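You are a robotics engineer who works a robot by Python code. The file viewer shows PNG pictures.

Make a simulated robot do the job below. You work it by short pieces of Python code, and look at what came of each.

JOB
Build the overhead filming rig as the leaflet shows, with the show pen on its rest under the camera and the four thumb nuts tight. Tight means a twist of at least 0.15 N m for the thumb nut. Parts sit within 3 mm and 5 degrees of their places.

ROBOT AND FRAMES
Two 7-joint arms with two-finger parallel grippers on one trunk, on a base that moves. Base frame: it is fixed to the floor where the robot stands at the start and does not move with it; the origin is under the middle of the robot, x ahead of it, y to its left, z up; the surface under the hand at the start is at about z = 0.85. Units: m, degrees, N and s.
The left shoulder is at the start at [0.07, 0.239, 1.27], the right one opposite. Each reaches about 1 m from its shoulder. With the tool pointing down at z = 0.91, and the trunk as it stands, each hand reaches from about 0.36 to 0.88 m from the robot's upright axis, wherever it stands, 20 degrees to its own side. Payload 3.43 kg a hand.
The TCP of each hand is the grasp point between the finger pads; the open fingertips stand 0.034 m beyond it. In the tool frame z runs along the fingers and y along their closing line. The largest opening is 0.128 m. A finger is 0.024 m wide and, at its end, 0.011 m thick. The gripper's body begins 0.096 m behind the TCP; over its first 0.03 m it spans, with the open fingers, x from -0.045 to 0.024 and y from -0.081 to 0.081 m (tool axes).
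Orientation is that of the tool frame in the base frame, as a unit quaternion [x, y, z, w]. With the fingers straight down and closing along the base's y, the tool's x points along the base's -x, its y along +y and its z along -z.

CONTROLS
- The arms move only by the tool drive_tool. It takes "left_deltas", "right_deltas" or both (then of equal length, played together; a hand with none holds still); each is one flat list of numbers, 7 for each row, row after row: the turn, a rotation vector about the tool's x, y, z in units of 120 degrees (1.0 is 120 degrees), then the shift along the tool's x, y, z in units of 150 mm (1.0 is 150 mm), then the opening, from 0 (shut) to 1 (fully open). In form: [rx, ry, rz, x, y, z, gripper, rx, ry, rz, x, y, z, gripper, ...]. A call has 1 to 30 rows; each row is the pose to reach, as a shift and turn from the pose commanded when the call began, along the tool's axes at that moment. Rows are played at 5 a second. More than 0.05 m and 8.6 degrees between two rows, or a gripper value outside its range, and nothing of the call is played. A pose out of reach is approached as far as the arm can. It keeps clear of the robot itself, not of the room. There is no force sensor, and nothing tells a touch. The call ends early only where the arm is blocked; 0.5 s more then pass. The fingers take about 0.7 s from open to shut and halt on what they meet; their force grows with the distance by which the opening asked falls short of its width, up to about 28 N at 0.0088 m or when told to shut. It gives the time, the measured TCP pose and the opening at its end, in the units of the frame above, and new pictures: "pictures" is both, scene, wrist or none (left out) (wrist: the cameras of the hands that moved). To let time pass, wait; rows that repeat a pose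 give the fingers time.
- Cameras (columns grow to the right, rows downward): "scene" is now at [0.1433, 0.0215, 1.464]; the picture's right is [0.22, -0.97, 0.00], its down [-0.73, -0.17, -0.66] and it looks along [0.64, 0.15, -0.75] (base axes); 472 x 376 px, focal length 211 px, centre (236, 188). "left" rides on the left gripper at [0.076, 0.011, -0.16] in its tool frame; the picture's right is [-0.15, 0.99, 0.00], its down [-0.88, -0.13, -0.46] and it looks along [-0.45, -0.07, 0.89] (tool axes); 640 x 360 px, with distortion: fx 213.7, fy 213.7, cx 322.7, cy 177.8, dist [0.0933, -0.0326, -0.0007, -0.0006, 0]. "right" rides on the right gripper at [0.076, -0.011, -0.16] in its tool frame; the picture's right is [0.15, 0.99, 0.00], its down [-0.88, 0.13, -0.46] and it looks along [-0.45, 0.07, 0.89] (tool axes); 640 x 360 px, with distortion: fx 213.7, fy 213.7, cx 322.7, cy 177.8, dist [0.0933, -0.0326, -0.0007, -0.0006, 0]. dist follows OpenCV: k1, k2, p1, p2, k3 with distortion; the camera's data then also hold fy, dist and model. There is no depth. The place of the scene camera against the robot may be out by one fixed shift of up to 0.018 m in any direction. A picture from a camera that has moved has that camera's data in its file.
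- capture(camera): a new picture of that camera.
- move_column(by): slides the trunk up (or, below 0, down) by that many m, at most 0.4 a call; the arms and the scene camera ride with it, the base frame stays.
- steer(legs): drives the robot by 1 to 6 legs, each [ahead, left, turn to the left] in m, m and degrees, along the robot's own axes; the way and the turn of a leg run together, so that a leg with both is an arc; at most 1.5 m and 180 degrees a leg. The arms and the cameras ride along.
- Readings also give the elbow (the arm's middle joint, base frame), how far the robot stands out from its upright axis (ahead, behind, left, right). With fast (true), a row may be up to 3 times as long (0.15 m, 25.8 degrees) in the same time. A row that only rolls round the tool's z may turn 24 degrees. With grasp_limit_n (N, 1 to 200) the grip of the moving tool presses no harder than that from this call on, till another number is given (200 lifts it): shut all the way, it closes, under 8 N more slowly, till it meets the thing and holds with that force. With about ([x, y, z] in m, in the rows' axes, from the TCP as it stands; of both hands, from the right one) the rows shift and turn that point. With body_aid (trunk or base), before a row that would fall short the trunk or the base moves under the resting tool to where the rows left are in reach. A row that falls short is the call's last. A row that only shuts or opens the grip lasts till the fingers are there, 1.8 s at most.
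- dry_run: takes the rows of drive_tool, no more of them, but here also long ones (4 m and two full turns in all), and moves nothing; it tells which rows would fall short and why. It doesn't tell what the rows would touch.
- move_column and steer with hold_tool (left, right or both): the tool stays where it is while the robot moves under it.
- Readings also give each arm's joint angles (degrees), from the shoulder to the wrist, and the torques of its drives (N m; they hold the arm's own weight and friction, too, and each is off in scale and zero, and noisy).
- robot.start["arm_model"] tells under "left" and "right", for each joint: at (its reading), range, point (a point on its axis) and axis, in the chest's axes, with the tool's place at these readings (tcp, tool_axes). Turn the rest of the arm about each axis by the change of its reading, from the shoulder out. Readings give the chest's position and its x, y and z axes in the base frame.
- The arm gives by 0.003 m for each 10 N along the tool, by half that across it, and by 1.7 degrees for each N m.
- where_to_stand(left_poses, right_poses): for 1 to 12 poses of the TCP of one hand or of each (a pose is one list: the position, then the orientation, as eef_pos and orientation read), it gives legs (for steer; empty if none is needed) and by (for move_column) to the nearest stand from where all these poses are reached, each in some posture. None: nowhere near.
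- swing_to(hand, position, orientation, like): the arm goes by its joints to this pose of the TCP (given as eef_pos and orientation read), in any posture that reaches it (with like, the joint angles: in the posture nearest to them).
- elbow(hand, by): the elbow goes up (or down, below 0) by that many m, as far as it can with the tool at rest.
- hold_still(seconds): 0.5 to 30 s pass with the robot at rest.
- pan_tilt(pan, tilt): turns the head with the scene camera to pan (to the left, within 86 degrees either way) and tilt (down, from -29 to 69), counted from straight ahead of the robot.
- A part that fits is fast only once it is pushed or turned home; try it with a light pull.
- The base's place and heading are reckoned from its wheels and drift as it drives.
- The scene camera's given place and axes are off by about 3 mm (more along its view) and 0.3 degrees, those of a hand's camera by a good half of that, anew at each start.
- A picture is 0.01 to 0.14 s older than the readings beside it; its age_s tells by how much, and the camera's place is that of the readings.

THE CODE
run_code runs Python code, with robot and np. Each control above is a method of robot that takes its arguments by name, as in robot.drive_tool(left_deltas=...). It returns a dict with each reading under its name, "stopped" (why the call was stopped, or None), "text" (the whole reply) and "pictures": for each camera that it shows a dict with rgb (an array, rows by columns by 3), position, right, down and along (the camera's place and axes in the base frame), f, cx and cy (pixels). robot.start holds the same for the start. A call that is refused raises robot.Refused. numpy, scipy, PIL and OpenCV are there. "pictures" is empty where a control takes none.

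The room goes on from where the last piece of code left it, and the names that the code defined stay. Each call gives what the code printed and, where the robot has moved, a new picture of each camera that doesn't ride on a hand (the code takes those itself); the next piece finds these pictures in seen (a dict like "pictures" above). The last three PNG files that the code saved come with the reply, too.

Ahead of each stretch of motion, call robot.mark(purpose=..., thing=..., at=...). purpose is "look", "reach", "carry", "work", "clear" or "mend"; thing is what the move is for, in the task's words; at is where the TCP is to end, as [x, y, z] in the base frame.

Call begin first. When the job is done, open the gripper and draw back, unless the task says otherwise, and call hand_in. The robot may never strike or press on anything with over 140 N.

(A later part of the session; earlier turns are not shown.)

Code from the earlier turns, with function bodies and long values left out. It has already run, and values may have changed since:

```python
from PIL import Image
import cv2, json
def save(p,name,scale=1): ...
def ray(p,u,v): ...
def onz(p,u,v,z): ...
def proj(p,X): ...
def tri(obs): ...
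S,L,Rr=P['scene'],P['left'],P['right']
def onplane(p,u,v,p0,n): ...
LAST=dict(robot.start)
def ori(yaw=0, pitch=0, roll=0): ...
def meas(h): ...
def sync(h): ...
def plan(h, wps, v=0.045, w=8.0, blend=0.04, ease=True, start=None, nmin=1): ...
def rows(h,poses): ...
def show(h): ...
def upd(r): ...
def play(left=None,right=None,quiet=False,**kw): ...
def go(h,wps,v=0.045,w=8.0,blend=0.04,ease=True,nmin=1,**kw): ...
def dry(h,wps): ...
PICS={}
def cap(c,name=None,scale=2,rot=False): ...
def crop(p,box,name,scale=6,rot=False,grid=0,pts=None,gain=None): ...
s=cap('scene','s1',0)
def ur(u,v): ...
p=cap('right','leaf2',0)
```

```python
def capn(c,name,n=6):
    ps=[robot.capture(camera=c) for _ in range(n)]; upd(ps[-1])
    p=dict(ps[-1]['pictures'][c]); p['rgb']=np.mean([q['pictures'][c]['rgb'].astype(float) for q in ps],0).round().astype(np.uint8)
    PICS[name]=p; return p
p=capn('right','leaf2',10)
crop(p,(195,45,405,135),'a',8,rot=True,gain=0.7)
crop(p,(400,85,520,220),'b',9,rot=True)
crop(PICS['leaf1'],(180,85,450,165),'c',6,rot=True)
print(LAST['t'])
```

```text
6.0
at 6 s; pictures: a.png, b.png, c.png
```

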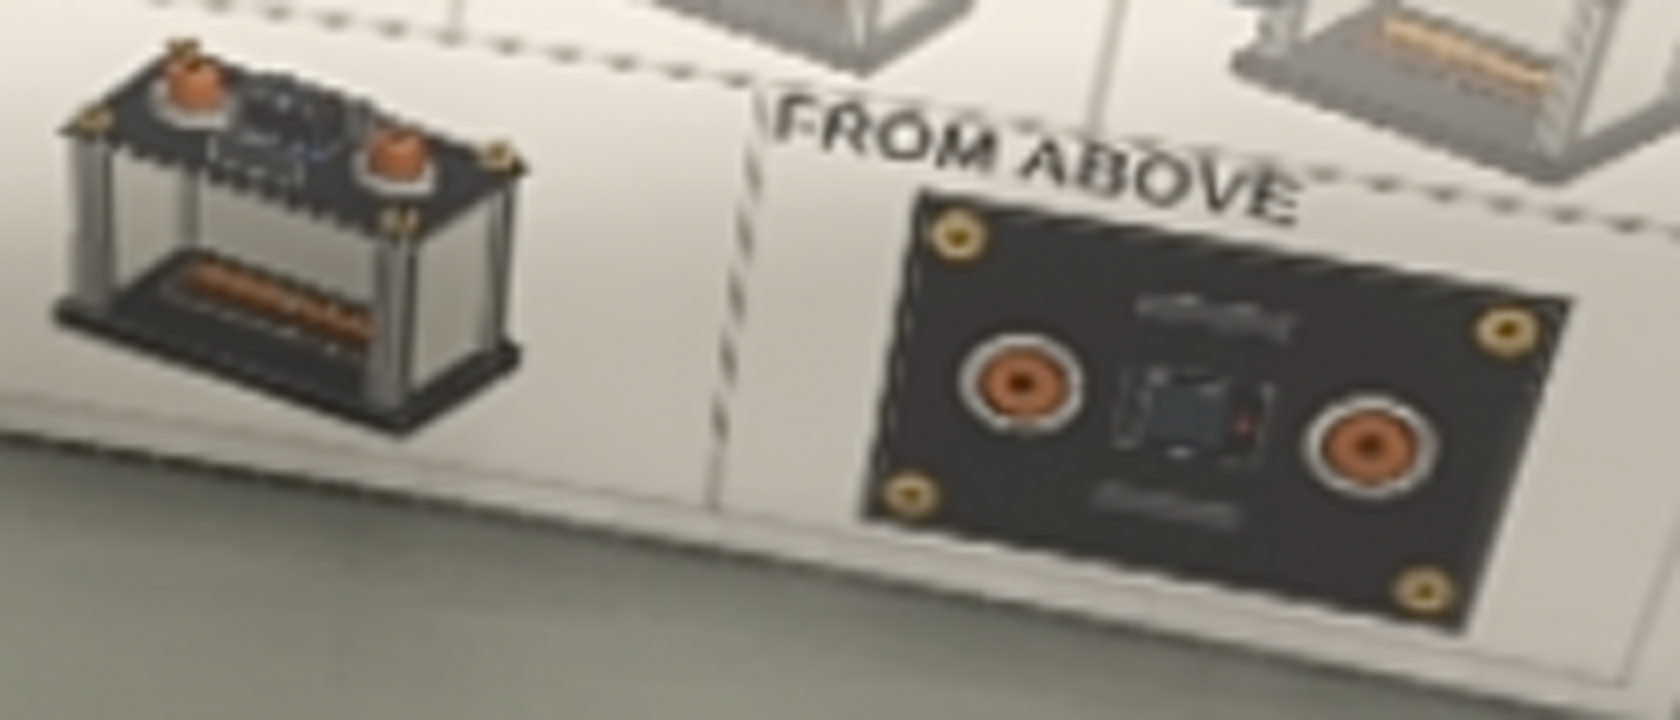

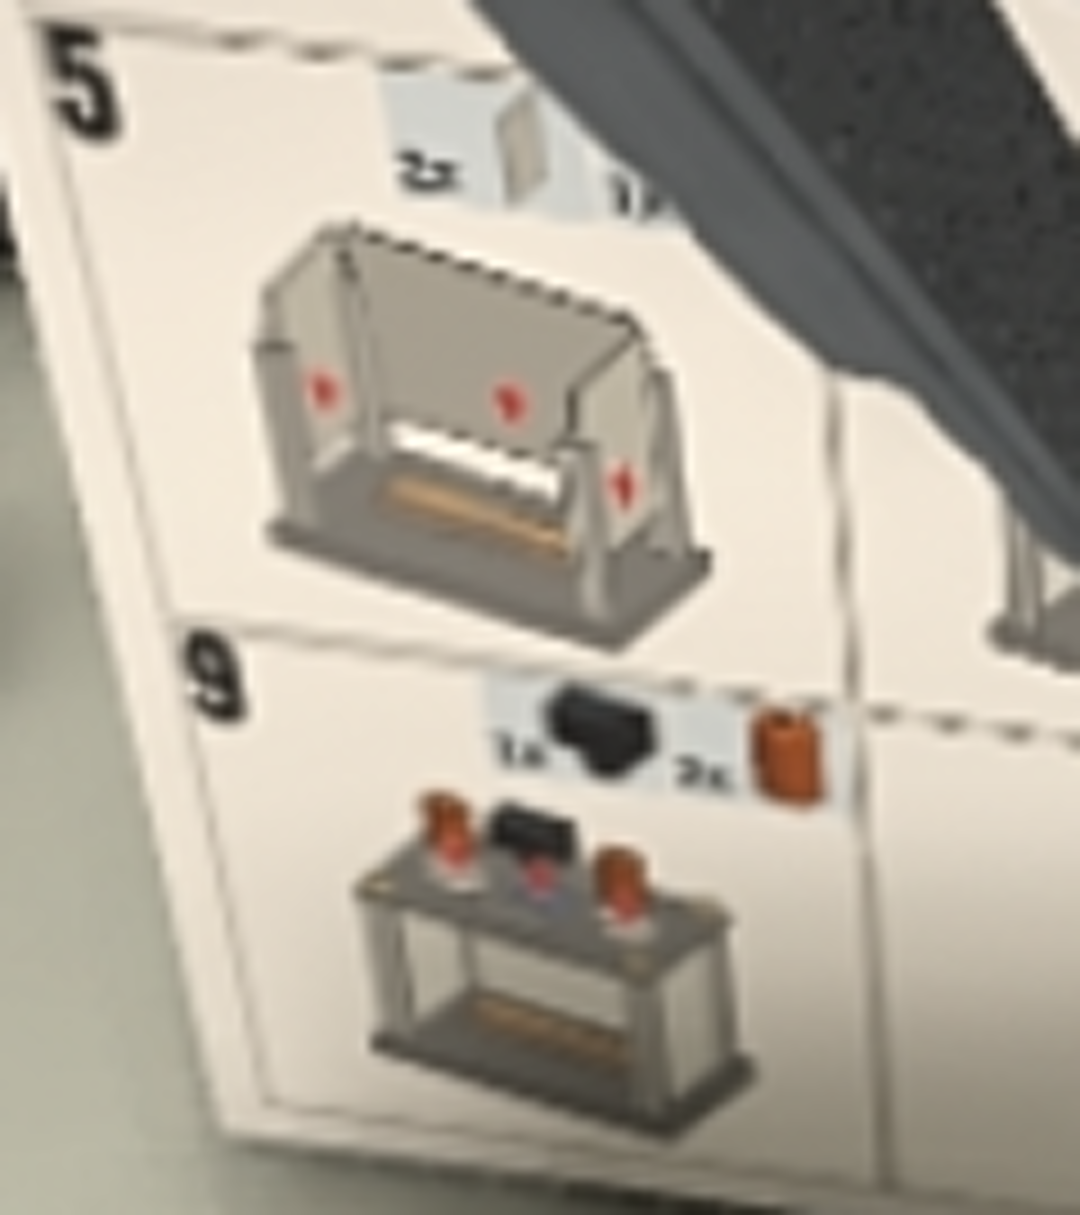

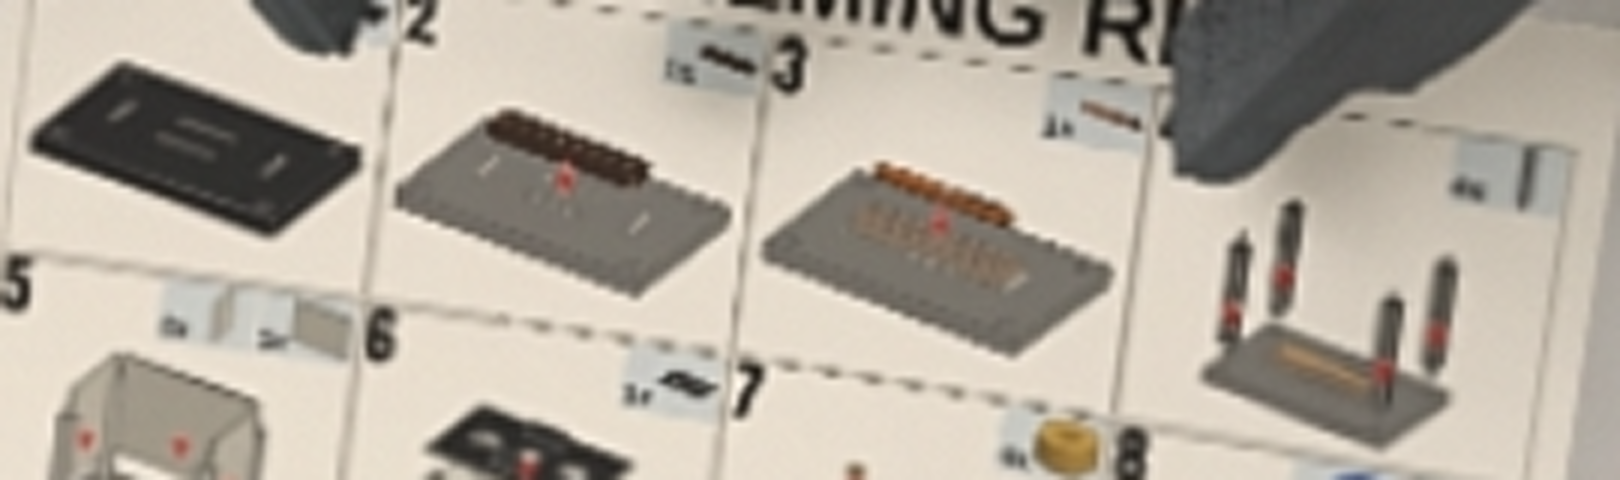

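```python
print('base front L',tri([(S,670/3,1000/3),(Rr,748/2,102/2)]))
print('base front R',tri([(S,790/3,1025/3),(Rr,648/2,92/2)]))
q=list(ori(-8).as_quat())
for poses in ([[1.0,0.15,1.05]+q],[[0.97,-0.07,1.05]+q],[[1.0,0.15,1.05]+q,[0.97,-0.07,1.05]+q]):
    for h in('left','right'):
        r=robot.where_to_stand(**{h+'_poses':poses}); print(h,r['text'])
s=capn('scene','s1',8)
crop(s,(60,170,400,376),'a',4,grid=20,gain=0.7)
crop(Rr,(200,0,640,200),'b',3,gain=0.7)
crop(L,(0,0,640,120),'c',2,gain=0.7)
```

```text
base front L (array([0.2712, 0.1131, 0.2137]), [array([0.2, 0.3]), array([0.3, 0.3])])
base front R (array([ 0.2843, -0.1004,  0.1503]), [array([2.5, 2.1]), array([2.6, 2. ])])
left legs: [[0.075, 0.0, 0.0], [0.0, 0.0, -60.0]]
by: 0.0
right legs: [[0.075, 0.0, 0.0], [0.0, 0.0, 60.0]]
by: 0.0
left legs: [[0.075, -0.075, 0.0], [0.0, 0.0, -60.0]]
by: 0.0
right legs: [[0.075, 0.0, 0.0], [0.0, 0.0, 60.0]]
by: 0.0
left legs: [[0.075, 0.0, 0.0], [0.0, 0.0, -60.0]]
by: 0.0
right legs: [[0.075, 0.0, 0.0], [0.0, 0.0, 60.0]]
by: 0.0
at 6 s; pictures: scene, a.png, b.png, c.png
```

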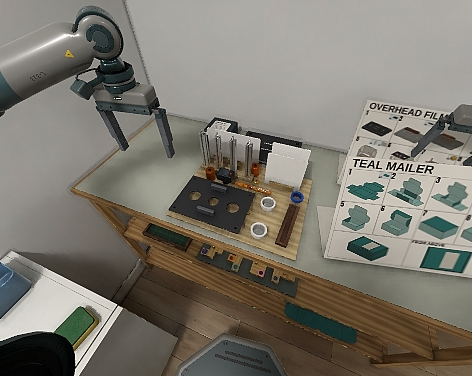

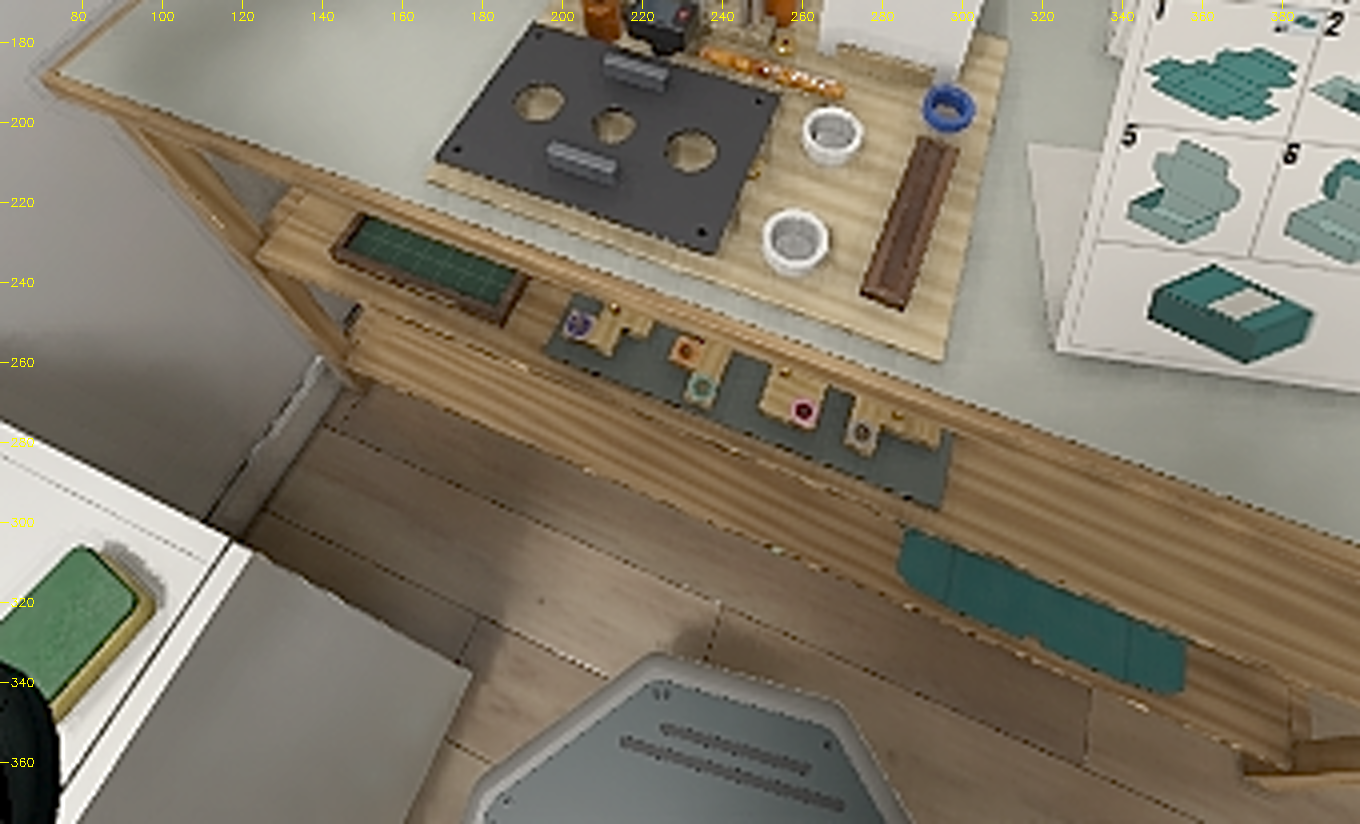

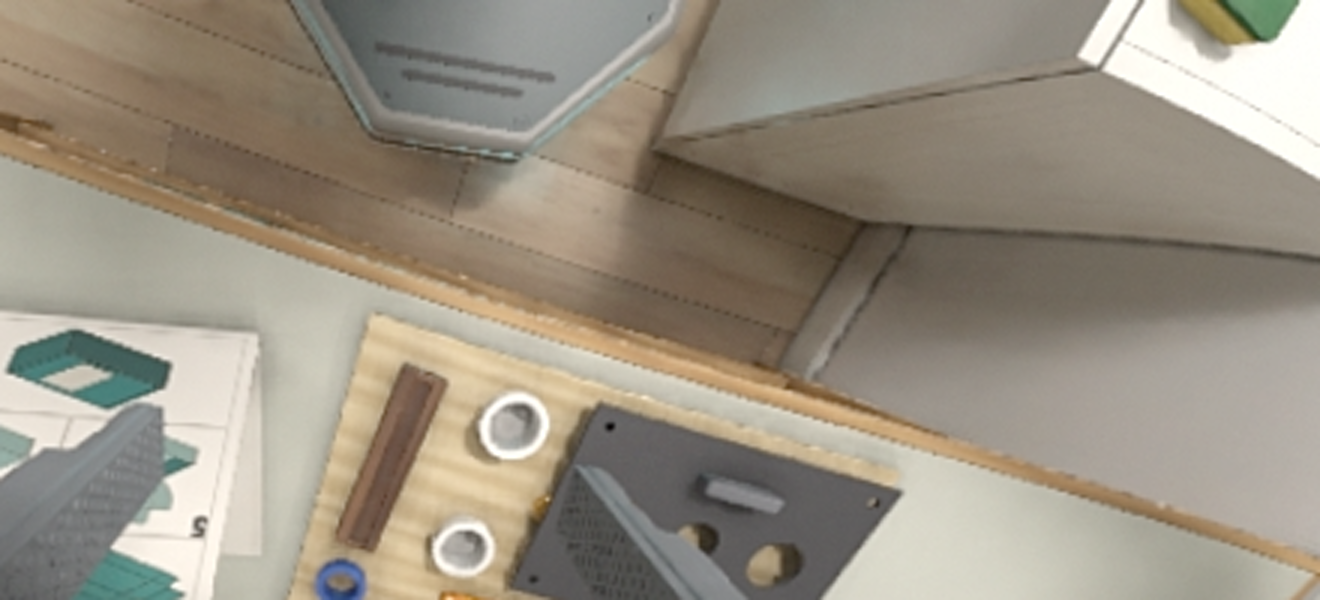

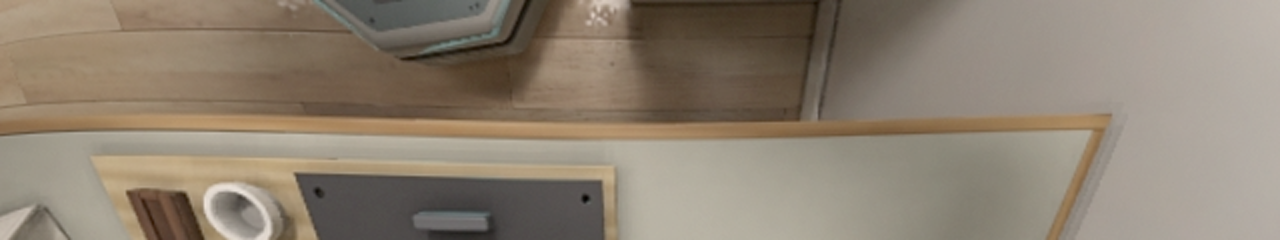

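```python
nT=np.array([np.cos(np.radians(-8.4)),np.sin(np.radians(-8.4)),0]); tT=np.array([-nT[1],nT[0],0])
def tf(X): X=np.asarray(X); return np.array([X@nT,X@tT,X[2]])
for q in [(L,800/2,118/2),(L,818/2,5/2),(Rr,920/2,245/2),(Rr,975/2,150/2)]:
    X=onz(*q,0.0); print('floor line',X,tf(X))
crop(s,(100,0,200,140),'a',8,grid=10)
for (u,v) in [(372/3,0),(410/3,135/3),(447/3,245/3)]:
    d=ray(s,u,v); 
    for t in (0.83,0.85,0.87):
        k=(t-s['position']@tT)/(d@tT); print(t,tf(s['position']+k*d))
crop(PICS['leaf1'],(0,0,200,240),'b',4,grid=20)
crop(PICS['leaf2'],(0,0,200,240),'c',4,grid=20)
print(tf([0.517,0.7477,0.856]))
```

```text
floor line [0.4989 0.7602 0.    ] [0.3825 0.8249 0.    ]
floor line [0.2837 0.7918 0.    ] [0.165  0.8248 0.    ]
floor line [0.5492 0.7644 0.    ] [0.4317 0.8364 0.    ]
floor line [0.288  0.7937 0.    ] [0.169  0.8273 0.    ]
0.83 [0.9846 0.83   1.3336]
0.85 [1.006  0.85   1.3303]
0.87 [1.0274 0.87   1.327 ]
0.83 [0.9794 0.83   1.1875]
0.85 [1.0007 0.85   1.1805]
0.87 [1.0219 0.87   1.1735]
0.83 [0.9873 0.83   1.0315]
0.85 [1.0088 0.85   1.0205]
0.87 [1.0303 0.87   1.0096]
[0.4022 0.8152 0.856 ]
at 6 s; pictures: a.png, b.png, c.png
```

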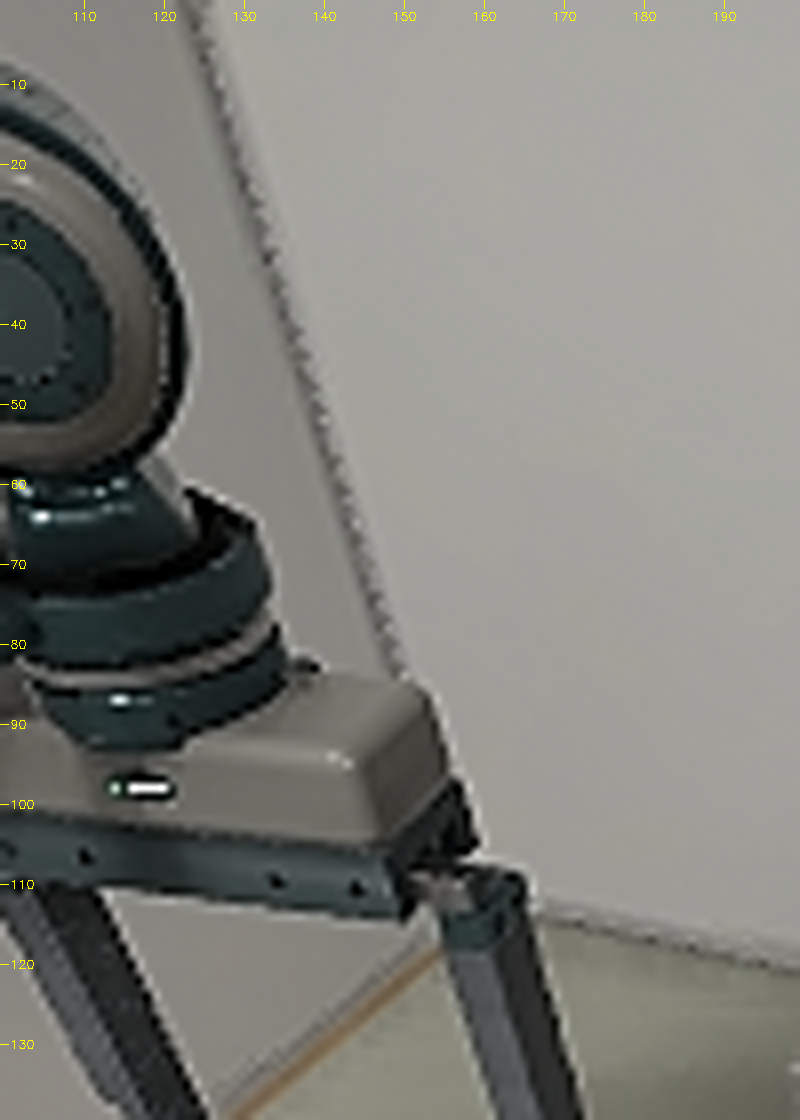

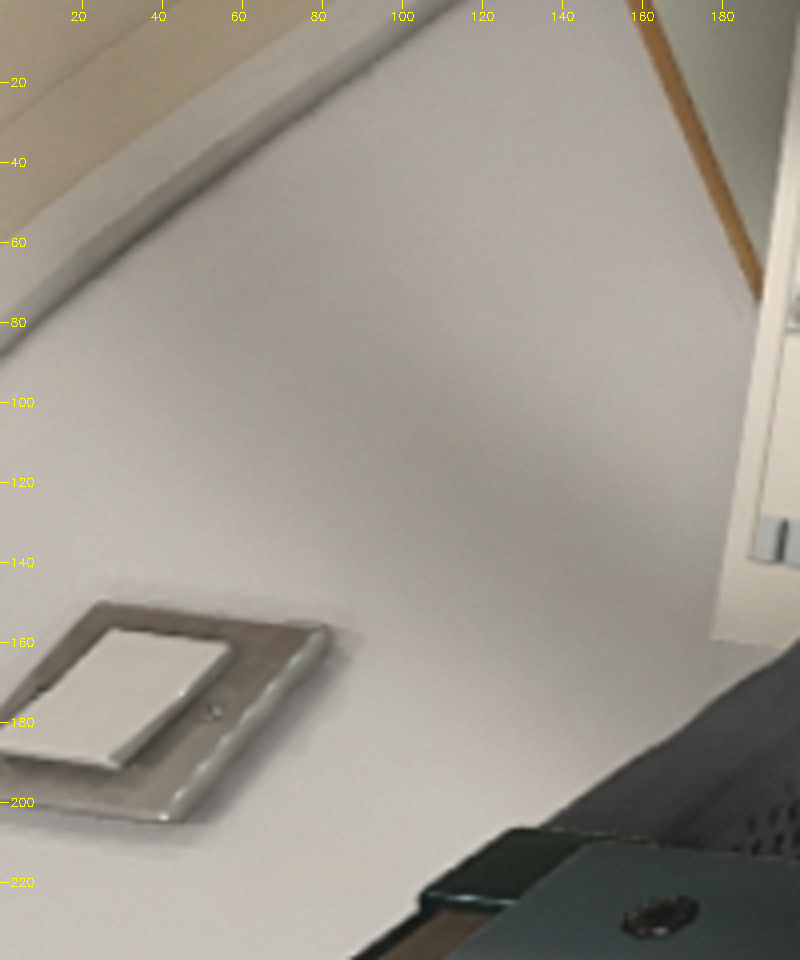

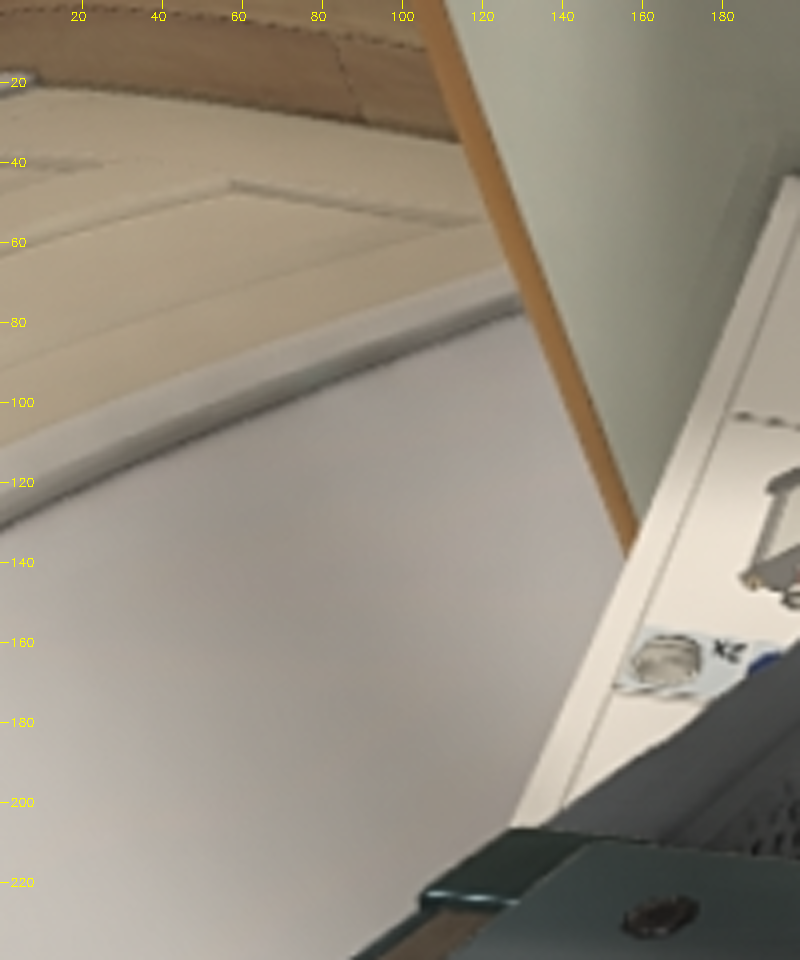

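```python
show('right'); show('left')
l2=PICS['leaf2']; l1=PICS['leaf1']
for q in [(12,21),(110,35)]: print('door',tf(onz(l2,*q,0.0)))
print('tray BR',tf(onz(s,311,179,0.861)), tf(tri([(s,311.3,178.6),(l2,*ur(150,540)),(l1,*ur(218,699))])[0]))
X,e=tri([(s,301.5,142),(l2,*ur(232,305)),(l1,*ur(318,476))]);print('base BR',tf(X),e)
X,e=tri([(s,297,143.3),(l2,*ur(207,320)),(l1,*ur(285,487))]);print('sock BR',tf(X),e)
X,e=tri([(l2,*ur(66,451)),(l1,*ur(157,610))]);print('sock FR',tf(X),e)
X,e=tri([(s,249.5,133),(l1,*ur(101,460))]);print('sock BL',tf(X),e)
X,e=tri([(s,247.5,130.8),(l1,*ur(105,446))]);print('base BL',tf(X),e)
# shelves
for nm,q in [('upper L',(124,235)),('lower L',(146,260)),('leg foot',(150,267)),('lower R',(383,362)),('upper mid',(286,297)),('lower mid',(254,307))]:
    d=ray(s,*q)
    print(nm,[np.round(tf(s['position']+d*(n0-s['position']@nT)/(d@nT)),3).tolist() for n0 in(0.41,0.43,0.45,0.47)])
print('foot',tf(onz(s,150,267,0)))
for q in [(177,338),(123,307)]: print('cab',tf(onz(s,*q,0)),tf(onz(s,*q,0.8)))
print('cab top',tf(tri([(s,122.5,306.5),(Rr,1137/2,46/2)])[0]))
```

```text
right t=6.0 pos [ 0.7671 -0.4808  1.049 ] err mm [-2.9 -0.8 -1. ] rot err [ 0.29  0.01 -0.27] w 0.1281 J [106.0, 45.1, -121.1, 63.8, 104.5, -66.6, 23.3] tq [27.64, -4.58, 10.35, -4.67, -0.25, 0.48, 0.21]
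left t=6.0 pos [0.5452 0.3556 1.1174] err mm [ 1.2 -1.7  1.2] rot err [ 0.    0.11 -0.  ] w 0.1279 J [86.2, 59.4, -71.2, 111.4, -86.1, 105.1, -127.8] tq [21.54, 1.85, 11.8, -1.39, -0.27, 0.24, -0.02]
door [ 1.0137 -1.7912  0.    ]
door [ 1.0172 -1.3425  0.    ]
tray BR [ 0.7848 -0.0262  0.861 ] [ 0.7801 -0.0309  0.8586]
base BR [0.9841 0.0472 0.8757] [array([0.3, 1.2]), array([-1.8,  0.4]), array([2.2, 1.7])]
sock BR [0.9652 0.065  0.8744] [array([0. , 1.6]), array([1.7, 1.8]), array([-0.5,  1.6])]
sock FR [0.8246 0.0652 0.8702] [array([-0. ,  0.2]), array([ 0.1, -0.2])]
sock BL [0.9673 0.2931 0.8741] [array([0.1, 1.2]), array([0.5, 2.3])]
base BL [0.9854 0.3098 0.8735] [array([0.1, 0.7]), array([0.3, 1.4])]
upper L [[0.41, 0.728, 0.549], [0.43, 0.779, 0.482], [0.45, 0.83, 0.414], [0.47, 0.881, 0.346]]
lower L [[0.41, 0.711, 0.265], [0.43, 0.76, 0.176], [0.45, 0.81, 0.087], [0.47, 0.859, -0.002]]
leg foot [[0.41, 0.729, 0.139], [0.43, 0.78, 0.041], [0.45, 0.831, -0.057], [0.47, 0.882, -0.156]]
lower R [[0.41, -0.554, 0.25], [0.43, -0.598, 0.16], [0.45, -0.642, 0.07], [0.47, -0.686, -0.019]]
upper mid [[0.41, -0.057, 0.59], [0.43, -0.064, 0.526], [0.45, -0.071, 0.461], [0.47, -0.078, 0.396]]
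lower mid [[0.41, 0.048, 0.247], [0.43, 0.049, 0.157], [0.45, 0.049, 0.067], [0.47, 0.05, -0.023]]
foot [0.4383 0.8012 0.    ]
cab [0.1564 0.4094 0.    ] [0.1473 0.208  0.8   ]
cab [0.171  0.8049 0.    ] [0.154  0.3875 0.8   ]
cab top [0.1582 0.3955 0.8006]
at 6 s; pictures: none, as the robot has not moved
```

```python
import datetime; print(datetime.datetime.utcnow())
robot.mark(purpose='clear',thing='leaflet',at=[0.46,-0.30,1.25])
go('right',[([0.75,-0.47,1.26],ori(-8,20)),([0.46,-0.30,1.25],ori(-8,28))],blend=0.06)
p=capn('right','r3',5)
crop(p,(0,0,640,360),'a',2,grid=20)
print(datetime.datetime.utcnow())
```

```text
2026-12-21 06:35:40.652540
right t=9.6 pos [ 0.4585 -0.3002  1.2481] err mm [-1.5 -0.2 -1.9] rot err [ 0.17 -0.22 -0.35] w 0.1281 J [147.4, 60.2, -118.1, 139.9, 96.7, -81.5, 83.0] tq [13.45, -11.2, 9.21, -6.55, -0.53, 0.19, 0.12]
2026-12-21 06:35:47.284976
at 10 s; pictures: scene, a.png
```

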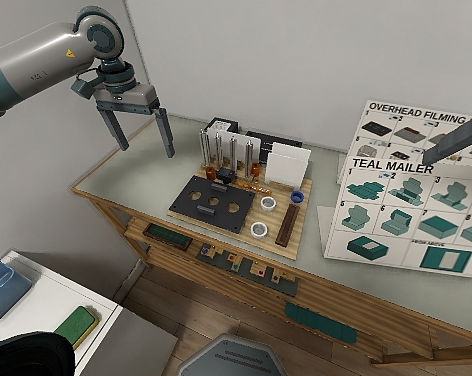

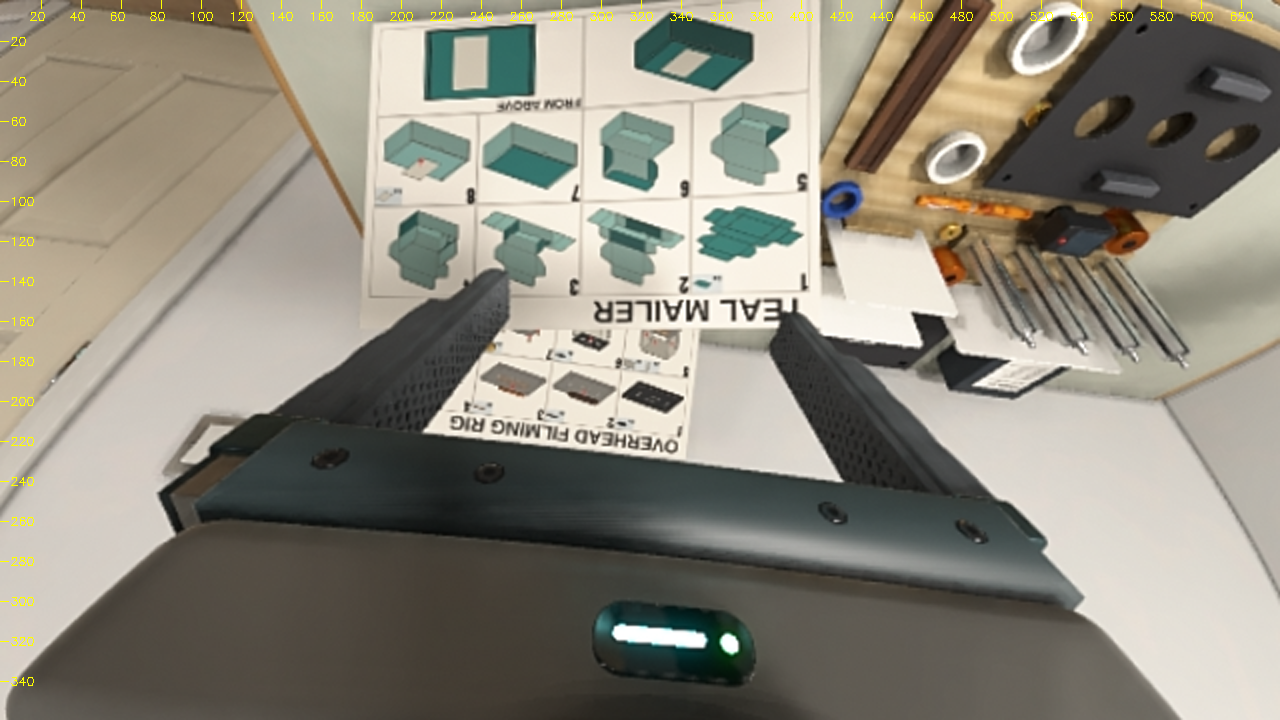

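```python
r3=PICS['r3']
crop(r3,(70,195,140,250),'a',12,grid=5)
crop(r3,(400,0,640,215),'b',6,grid=10)
X,e=tri([(r3,102.3,207.2),(l1,24.5,150)]);print(tf(X),e)
X,e=tri([(r3,80.5,237.5),(l1,-12,200)]);print(tf(X),e)
X,e=tri([(r3,105,211.5),(l1,28.5,156.8)]);print(tf(X),e)
X,e=tri([(r3,89.5,37),(l2,57,45.5)]);print('door panel',tf(X),e)
print('table BL',tf(onz(r3,582,198.5,0.85)))
print('table back',tf(onz(r3,370,172.5,0.85)))
```

```text
[ 1.0043 -0.8017  1.0979] [array([-0.6,  0.5]), array([ 1.1, -0.7])]
[ 1.0243 -0.8176  1.1804] [array([-0.5,  0.7]), array([ 0.9, -1.2])]
[ 1.0055 -0.7889  1.1088] [array([-0.4,  0.4]), array([ 0.9, -0.6])]
door panel [ 1.0293 -1.3783  0.2265] [array([0.1, 0. ]), array([-0.1,  0.1])]
table BL [0.992  0.8246 0.85  ]
table back [ 0.999  -0.0064  0.85  ]
at 10 s; pictures: a.png, b.png
```

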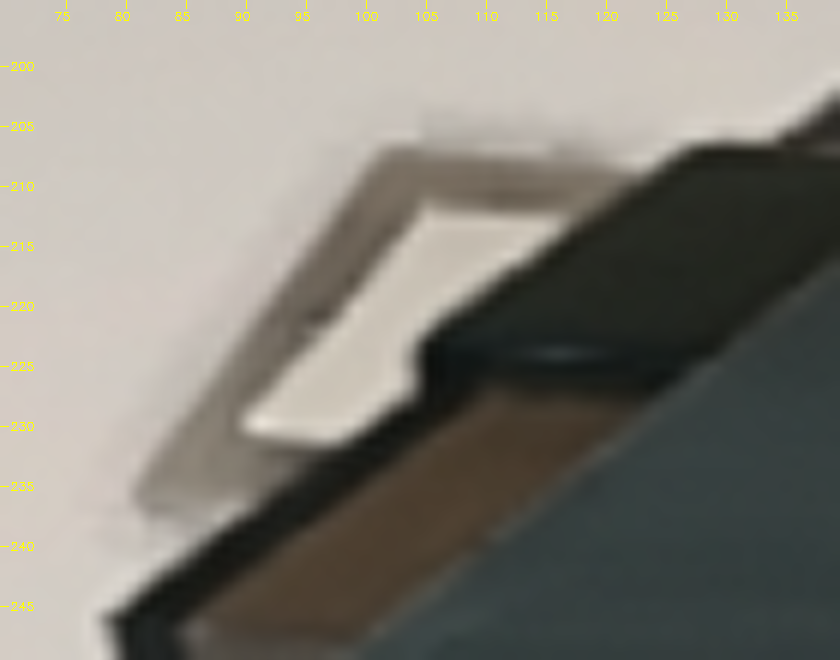

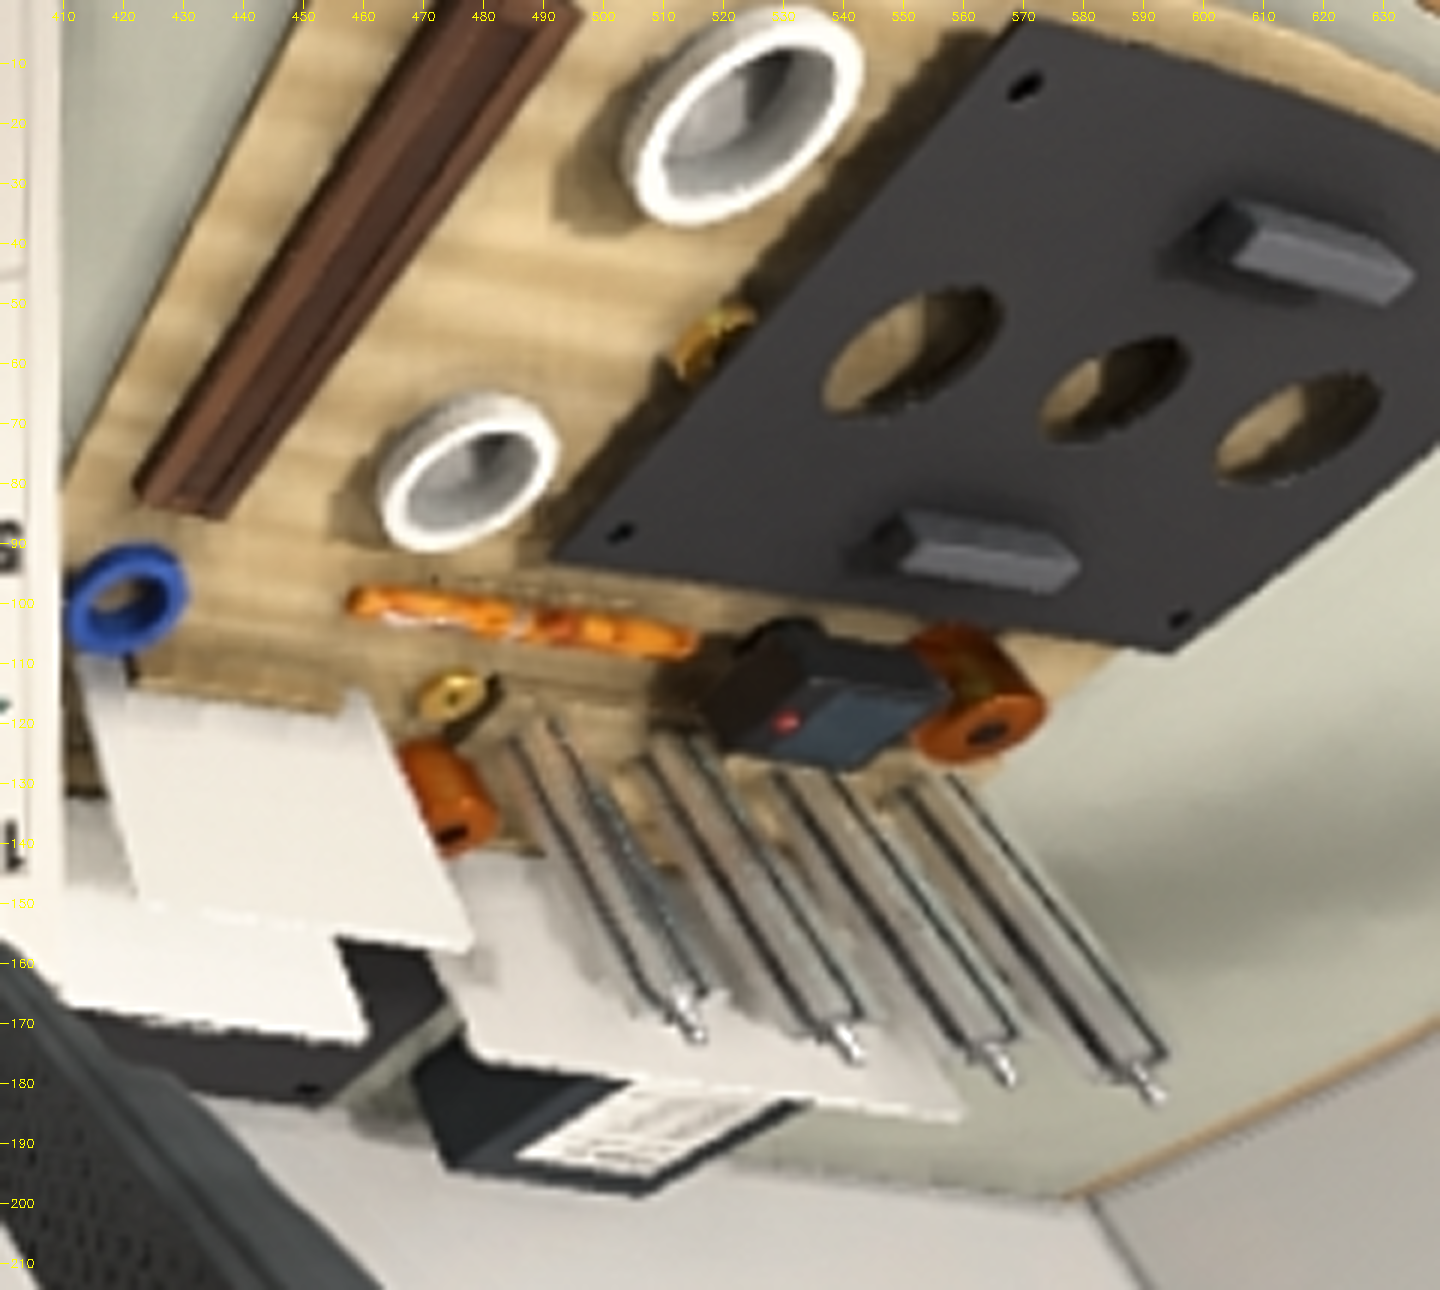

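```python
print(tf(tri([(r3,515.8,172.5),(s,249,139.5)])[0]), LAST['right_elbow'],LAST['stands out'])
robot.mark(purpose='reach',thing='pen rest',at=[0.753,-0.069,1.117])
r=robot.steer(legs=[[0.10,0.015,-38]]); upd(r); print(r['text'])
r=robot.pan_tilt(pan=45,tilt=50); upd(r)
for h in('left','right'): sync(h)
s2=capn('scene','s2',5); p=capn('left','l2',5)
crop(s2,(0,0,472,376),'a',3); crop(p,(0,0,640,360),'b',2,grid=20)
```

```text
[0.702  0.2134 1.0366] [0.2129, -0.5956, 1.4631] [0.6, 0.299, 0.672, 0.674]
t: 12.2
left_eef_pos: [0.7498, -0.0683, 1.1171]
left_orientation: [0.321, 0.947, 0.0, -0.001]
left_grip_width: 0.1279
left_joint angles: [86.2, 59.2, -71.2, 111.0, -86.2, 105.1, -127.9]
left_joint torques: [20.72, 2.01, 11.85, -0.92, -0.2, 0.28, 0.07]
left_elbow: [0.7091, 0.26, 1.2637]
right_eef_pos: [0.2812, -0.5362, 1.2471]
right_orientation: [0.378, 0.894, -0.091, 0.223]
right_grip_width: 0.1281
right_joint angles: [147.4, 60.2, -118.1, 139.7, 96.8, -81.4, 82.8]
right_joint torques: [13.91, -11.37, 9.18, -5.99, -0.48, 0.16, 0.19]
right_elbow: [-0.0914, -0.6221, 1.4597]
trunk travel left (down, up): [-0.75, 0.19]
robot x, y, heading: [0.1017, -0.0154, -37.5]
stands out: [0.601, 0.299, 0.672, 0.674]
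chest position: [0.1048, -0.0191, 1.2694]
chest axes: [[0.7937, -0.6083, -0.0035], [0.6083, 0.7937, 0.0], [0.0028, -0.0021, 1.0]]
head pan, tilt: [12.9, 48.5]
at 14 s; pictures: scene, a.png, b.png
```

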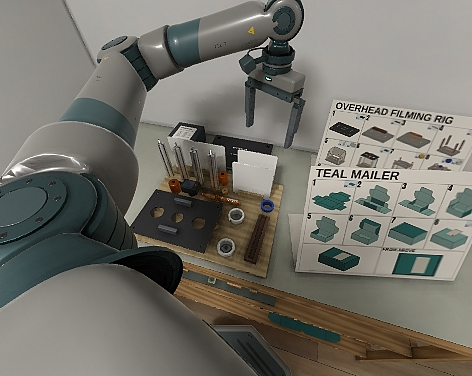

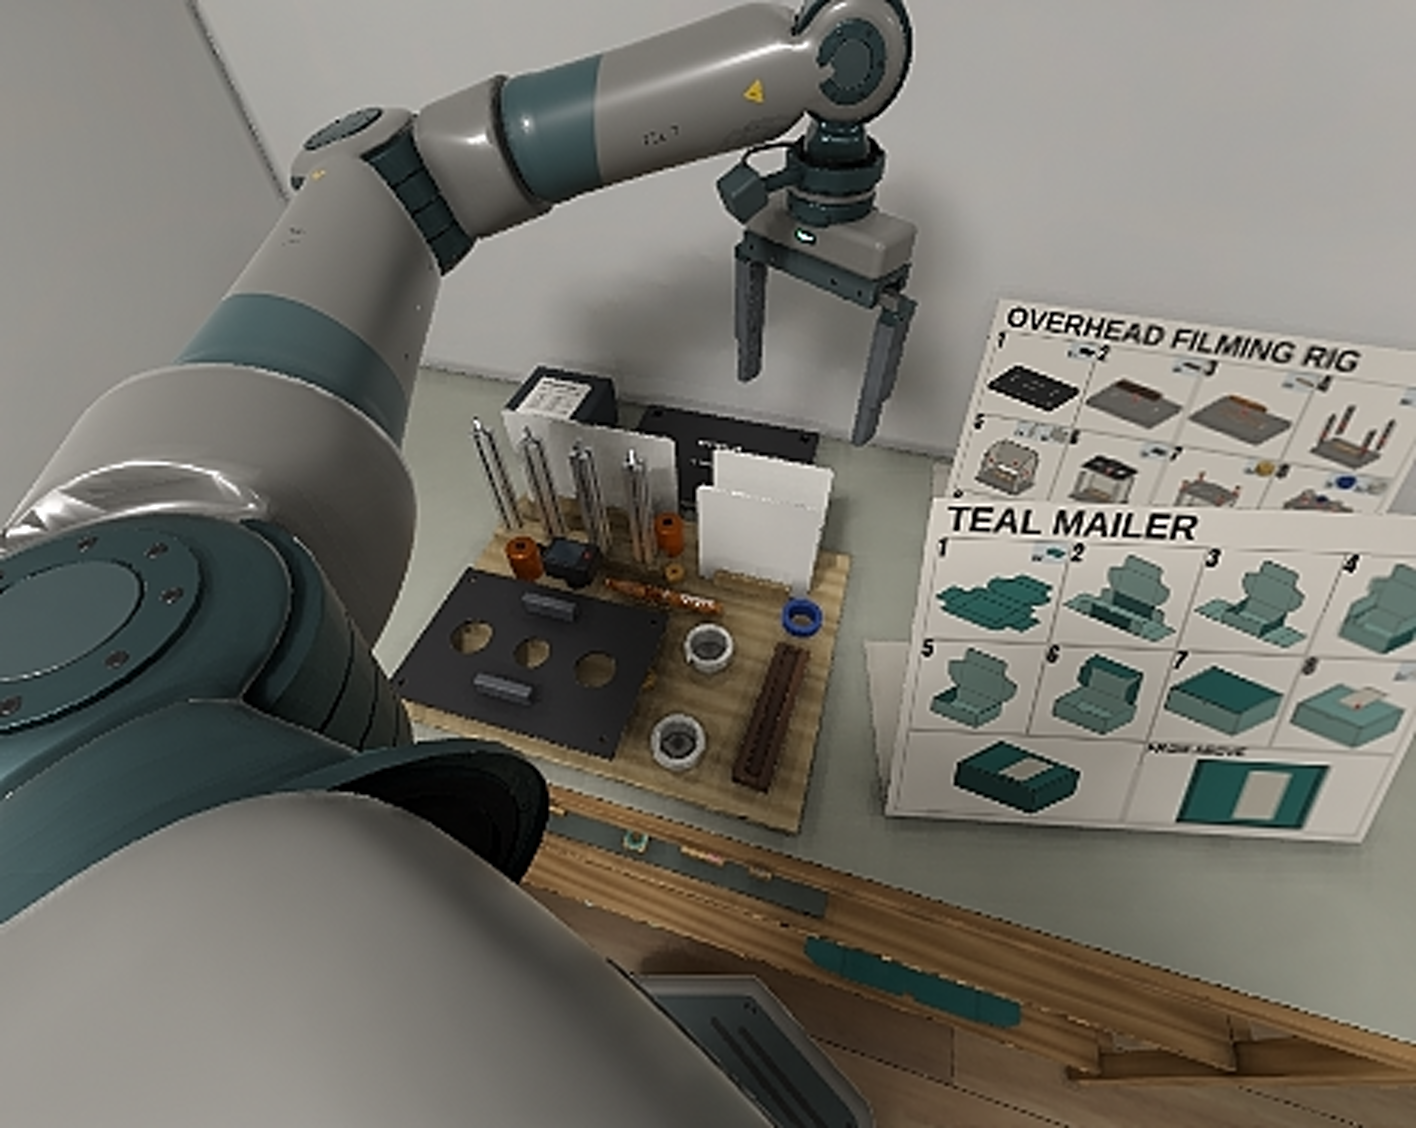

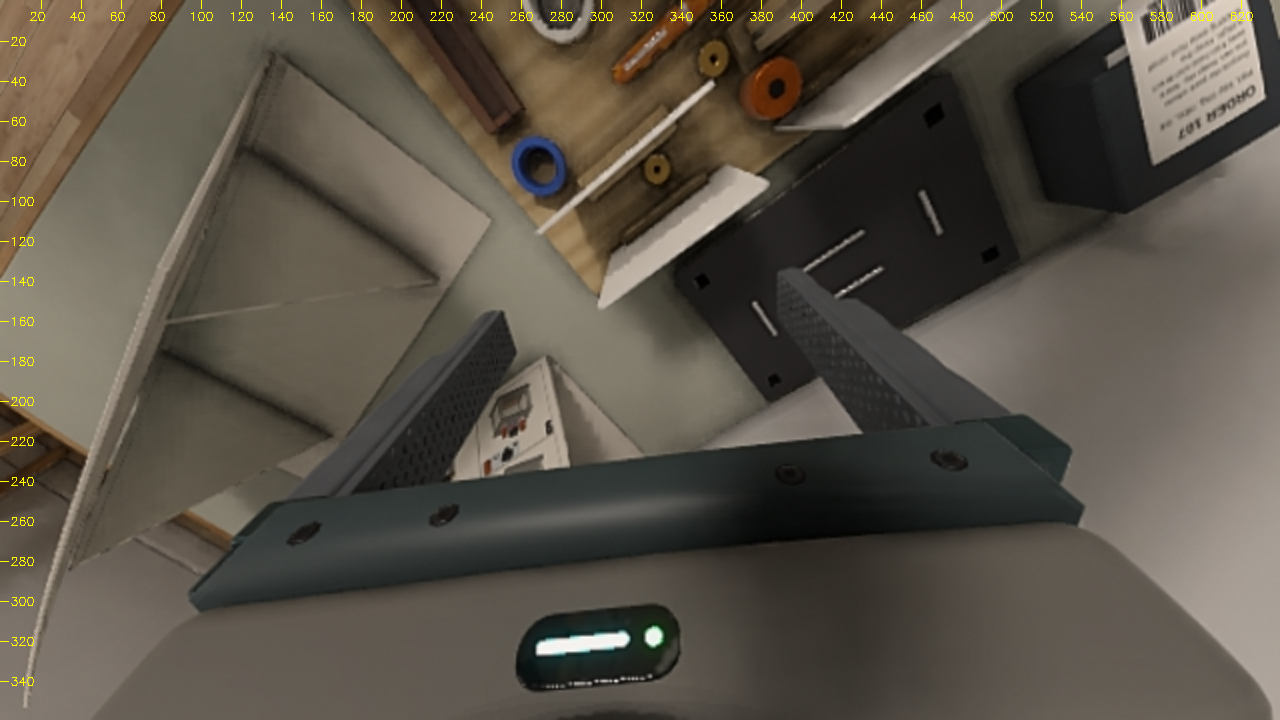

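```python
YT=-8.4
def W(n,t=None,z=None):
    if t is None: n,t,z=np.moveaxis(np.asarray(n,float),-1,0)
    return np.asarray(n)[...,None]*nT+np.asarray(t)[...,None]*tT+np.asarray(z)[...,None]*np.array([0,0,1.])
def oT(yaw=0,pitch=0): return ori(YT+yaw,pitch)
def ortho(p,n0,n1,t0,t1,z,name=None,res=0.0005,grid=0.01,gain=0.75,pts=None,ret=False):
    ns=np.arange(n1,n0,-res); ts=np.arange(t1,t0,-res)
    Tt,Nn=np.meshgrid(ts,ns); uv=proj(p,W(Nn,Tt,np.full_like(Nn,z))).astype(np.float32)
    im=cv2.remap(p['rgb'],uv[...,0],uv[...,1],cv2.INTER_CUBIC)
    im=(255*(im/255.)**gain).astype(np.uint8)
    if grid:
        for k in range(int(np.ceil(n0/grid)),int(n1/grid)+1):
            Y=int(round((n1-k*grid)/res)); cv2.line(im,(0,Y),(6,Y),(255,255,0),1); cv2.putText(im,'%d'%round(k*grid*1000),(8,Y+4),0,0.35,(255,255,0),1)
            for j in range(int(np.ceil(t0/grid)),int(t1/grid)+1):
                X=int(round((t1-j*grid)/res))
                if 0<=Y<im.shape[0] and 0<=X<im.shape[1]: im[Y,X]=(0,255,255)
        for j in range(int(np.ceil(t0/grid)),int(t1/grid)+1):
            X=int(round((t1-j*grid)/res)); cv2.line(im,(X,0),(X,6),(255,255,0),1); cv2.putText(im,'%d'%round(j*grid*1000),(X-10,18),0,0.35,(255,255,0),1)
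    if pts is not None:
        for q in pts: cv2.drawMarker(im,(int(round((t1-q[1])/res)),int(round((n1-q[0])/res))),(255,0,0),cv2.MARKER_CROSS,9,1)
    if name: Image.fromarray(im).save(name+'.png')
    if ret or not name: return im
l2p=PICS['l2']
ortho(l2p,0.56,1.03,-0.06,0.42,0.872,'a',res=0.0004,grid=0.02)
ortho(L,0.42,0.74,-0.06,0.42,0.872,'b',res=0.0004,grid=0.02)
ortho(s2,0.42,0.80,-0.06,0.42,0.872,'c',res=0.0004,grid=0.02)
```

```text
at 14 s; pictures: a.png, b.png, c.png
```

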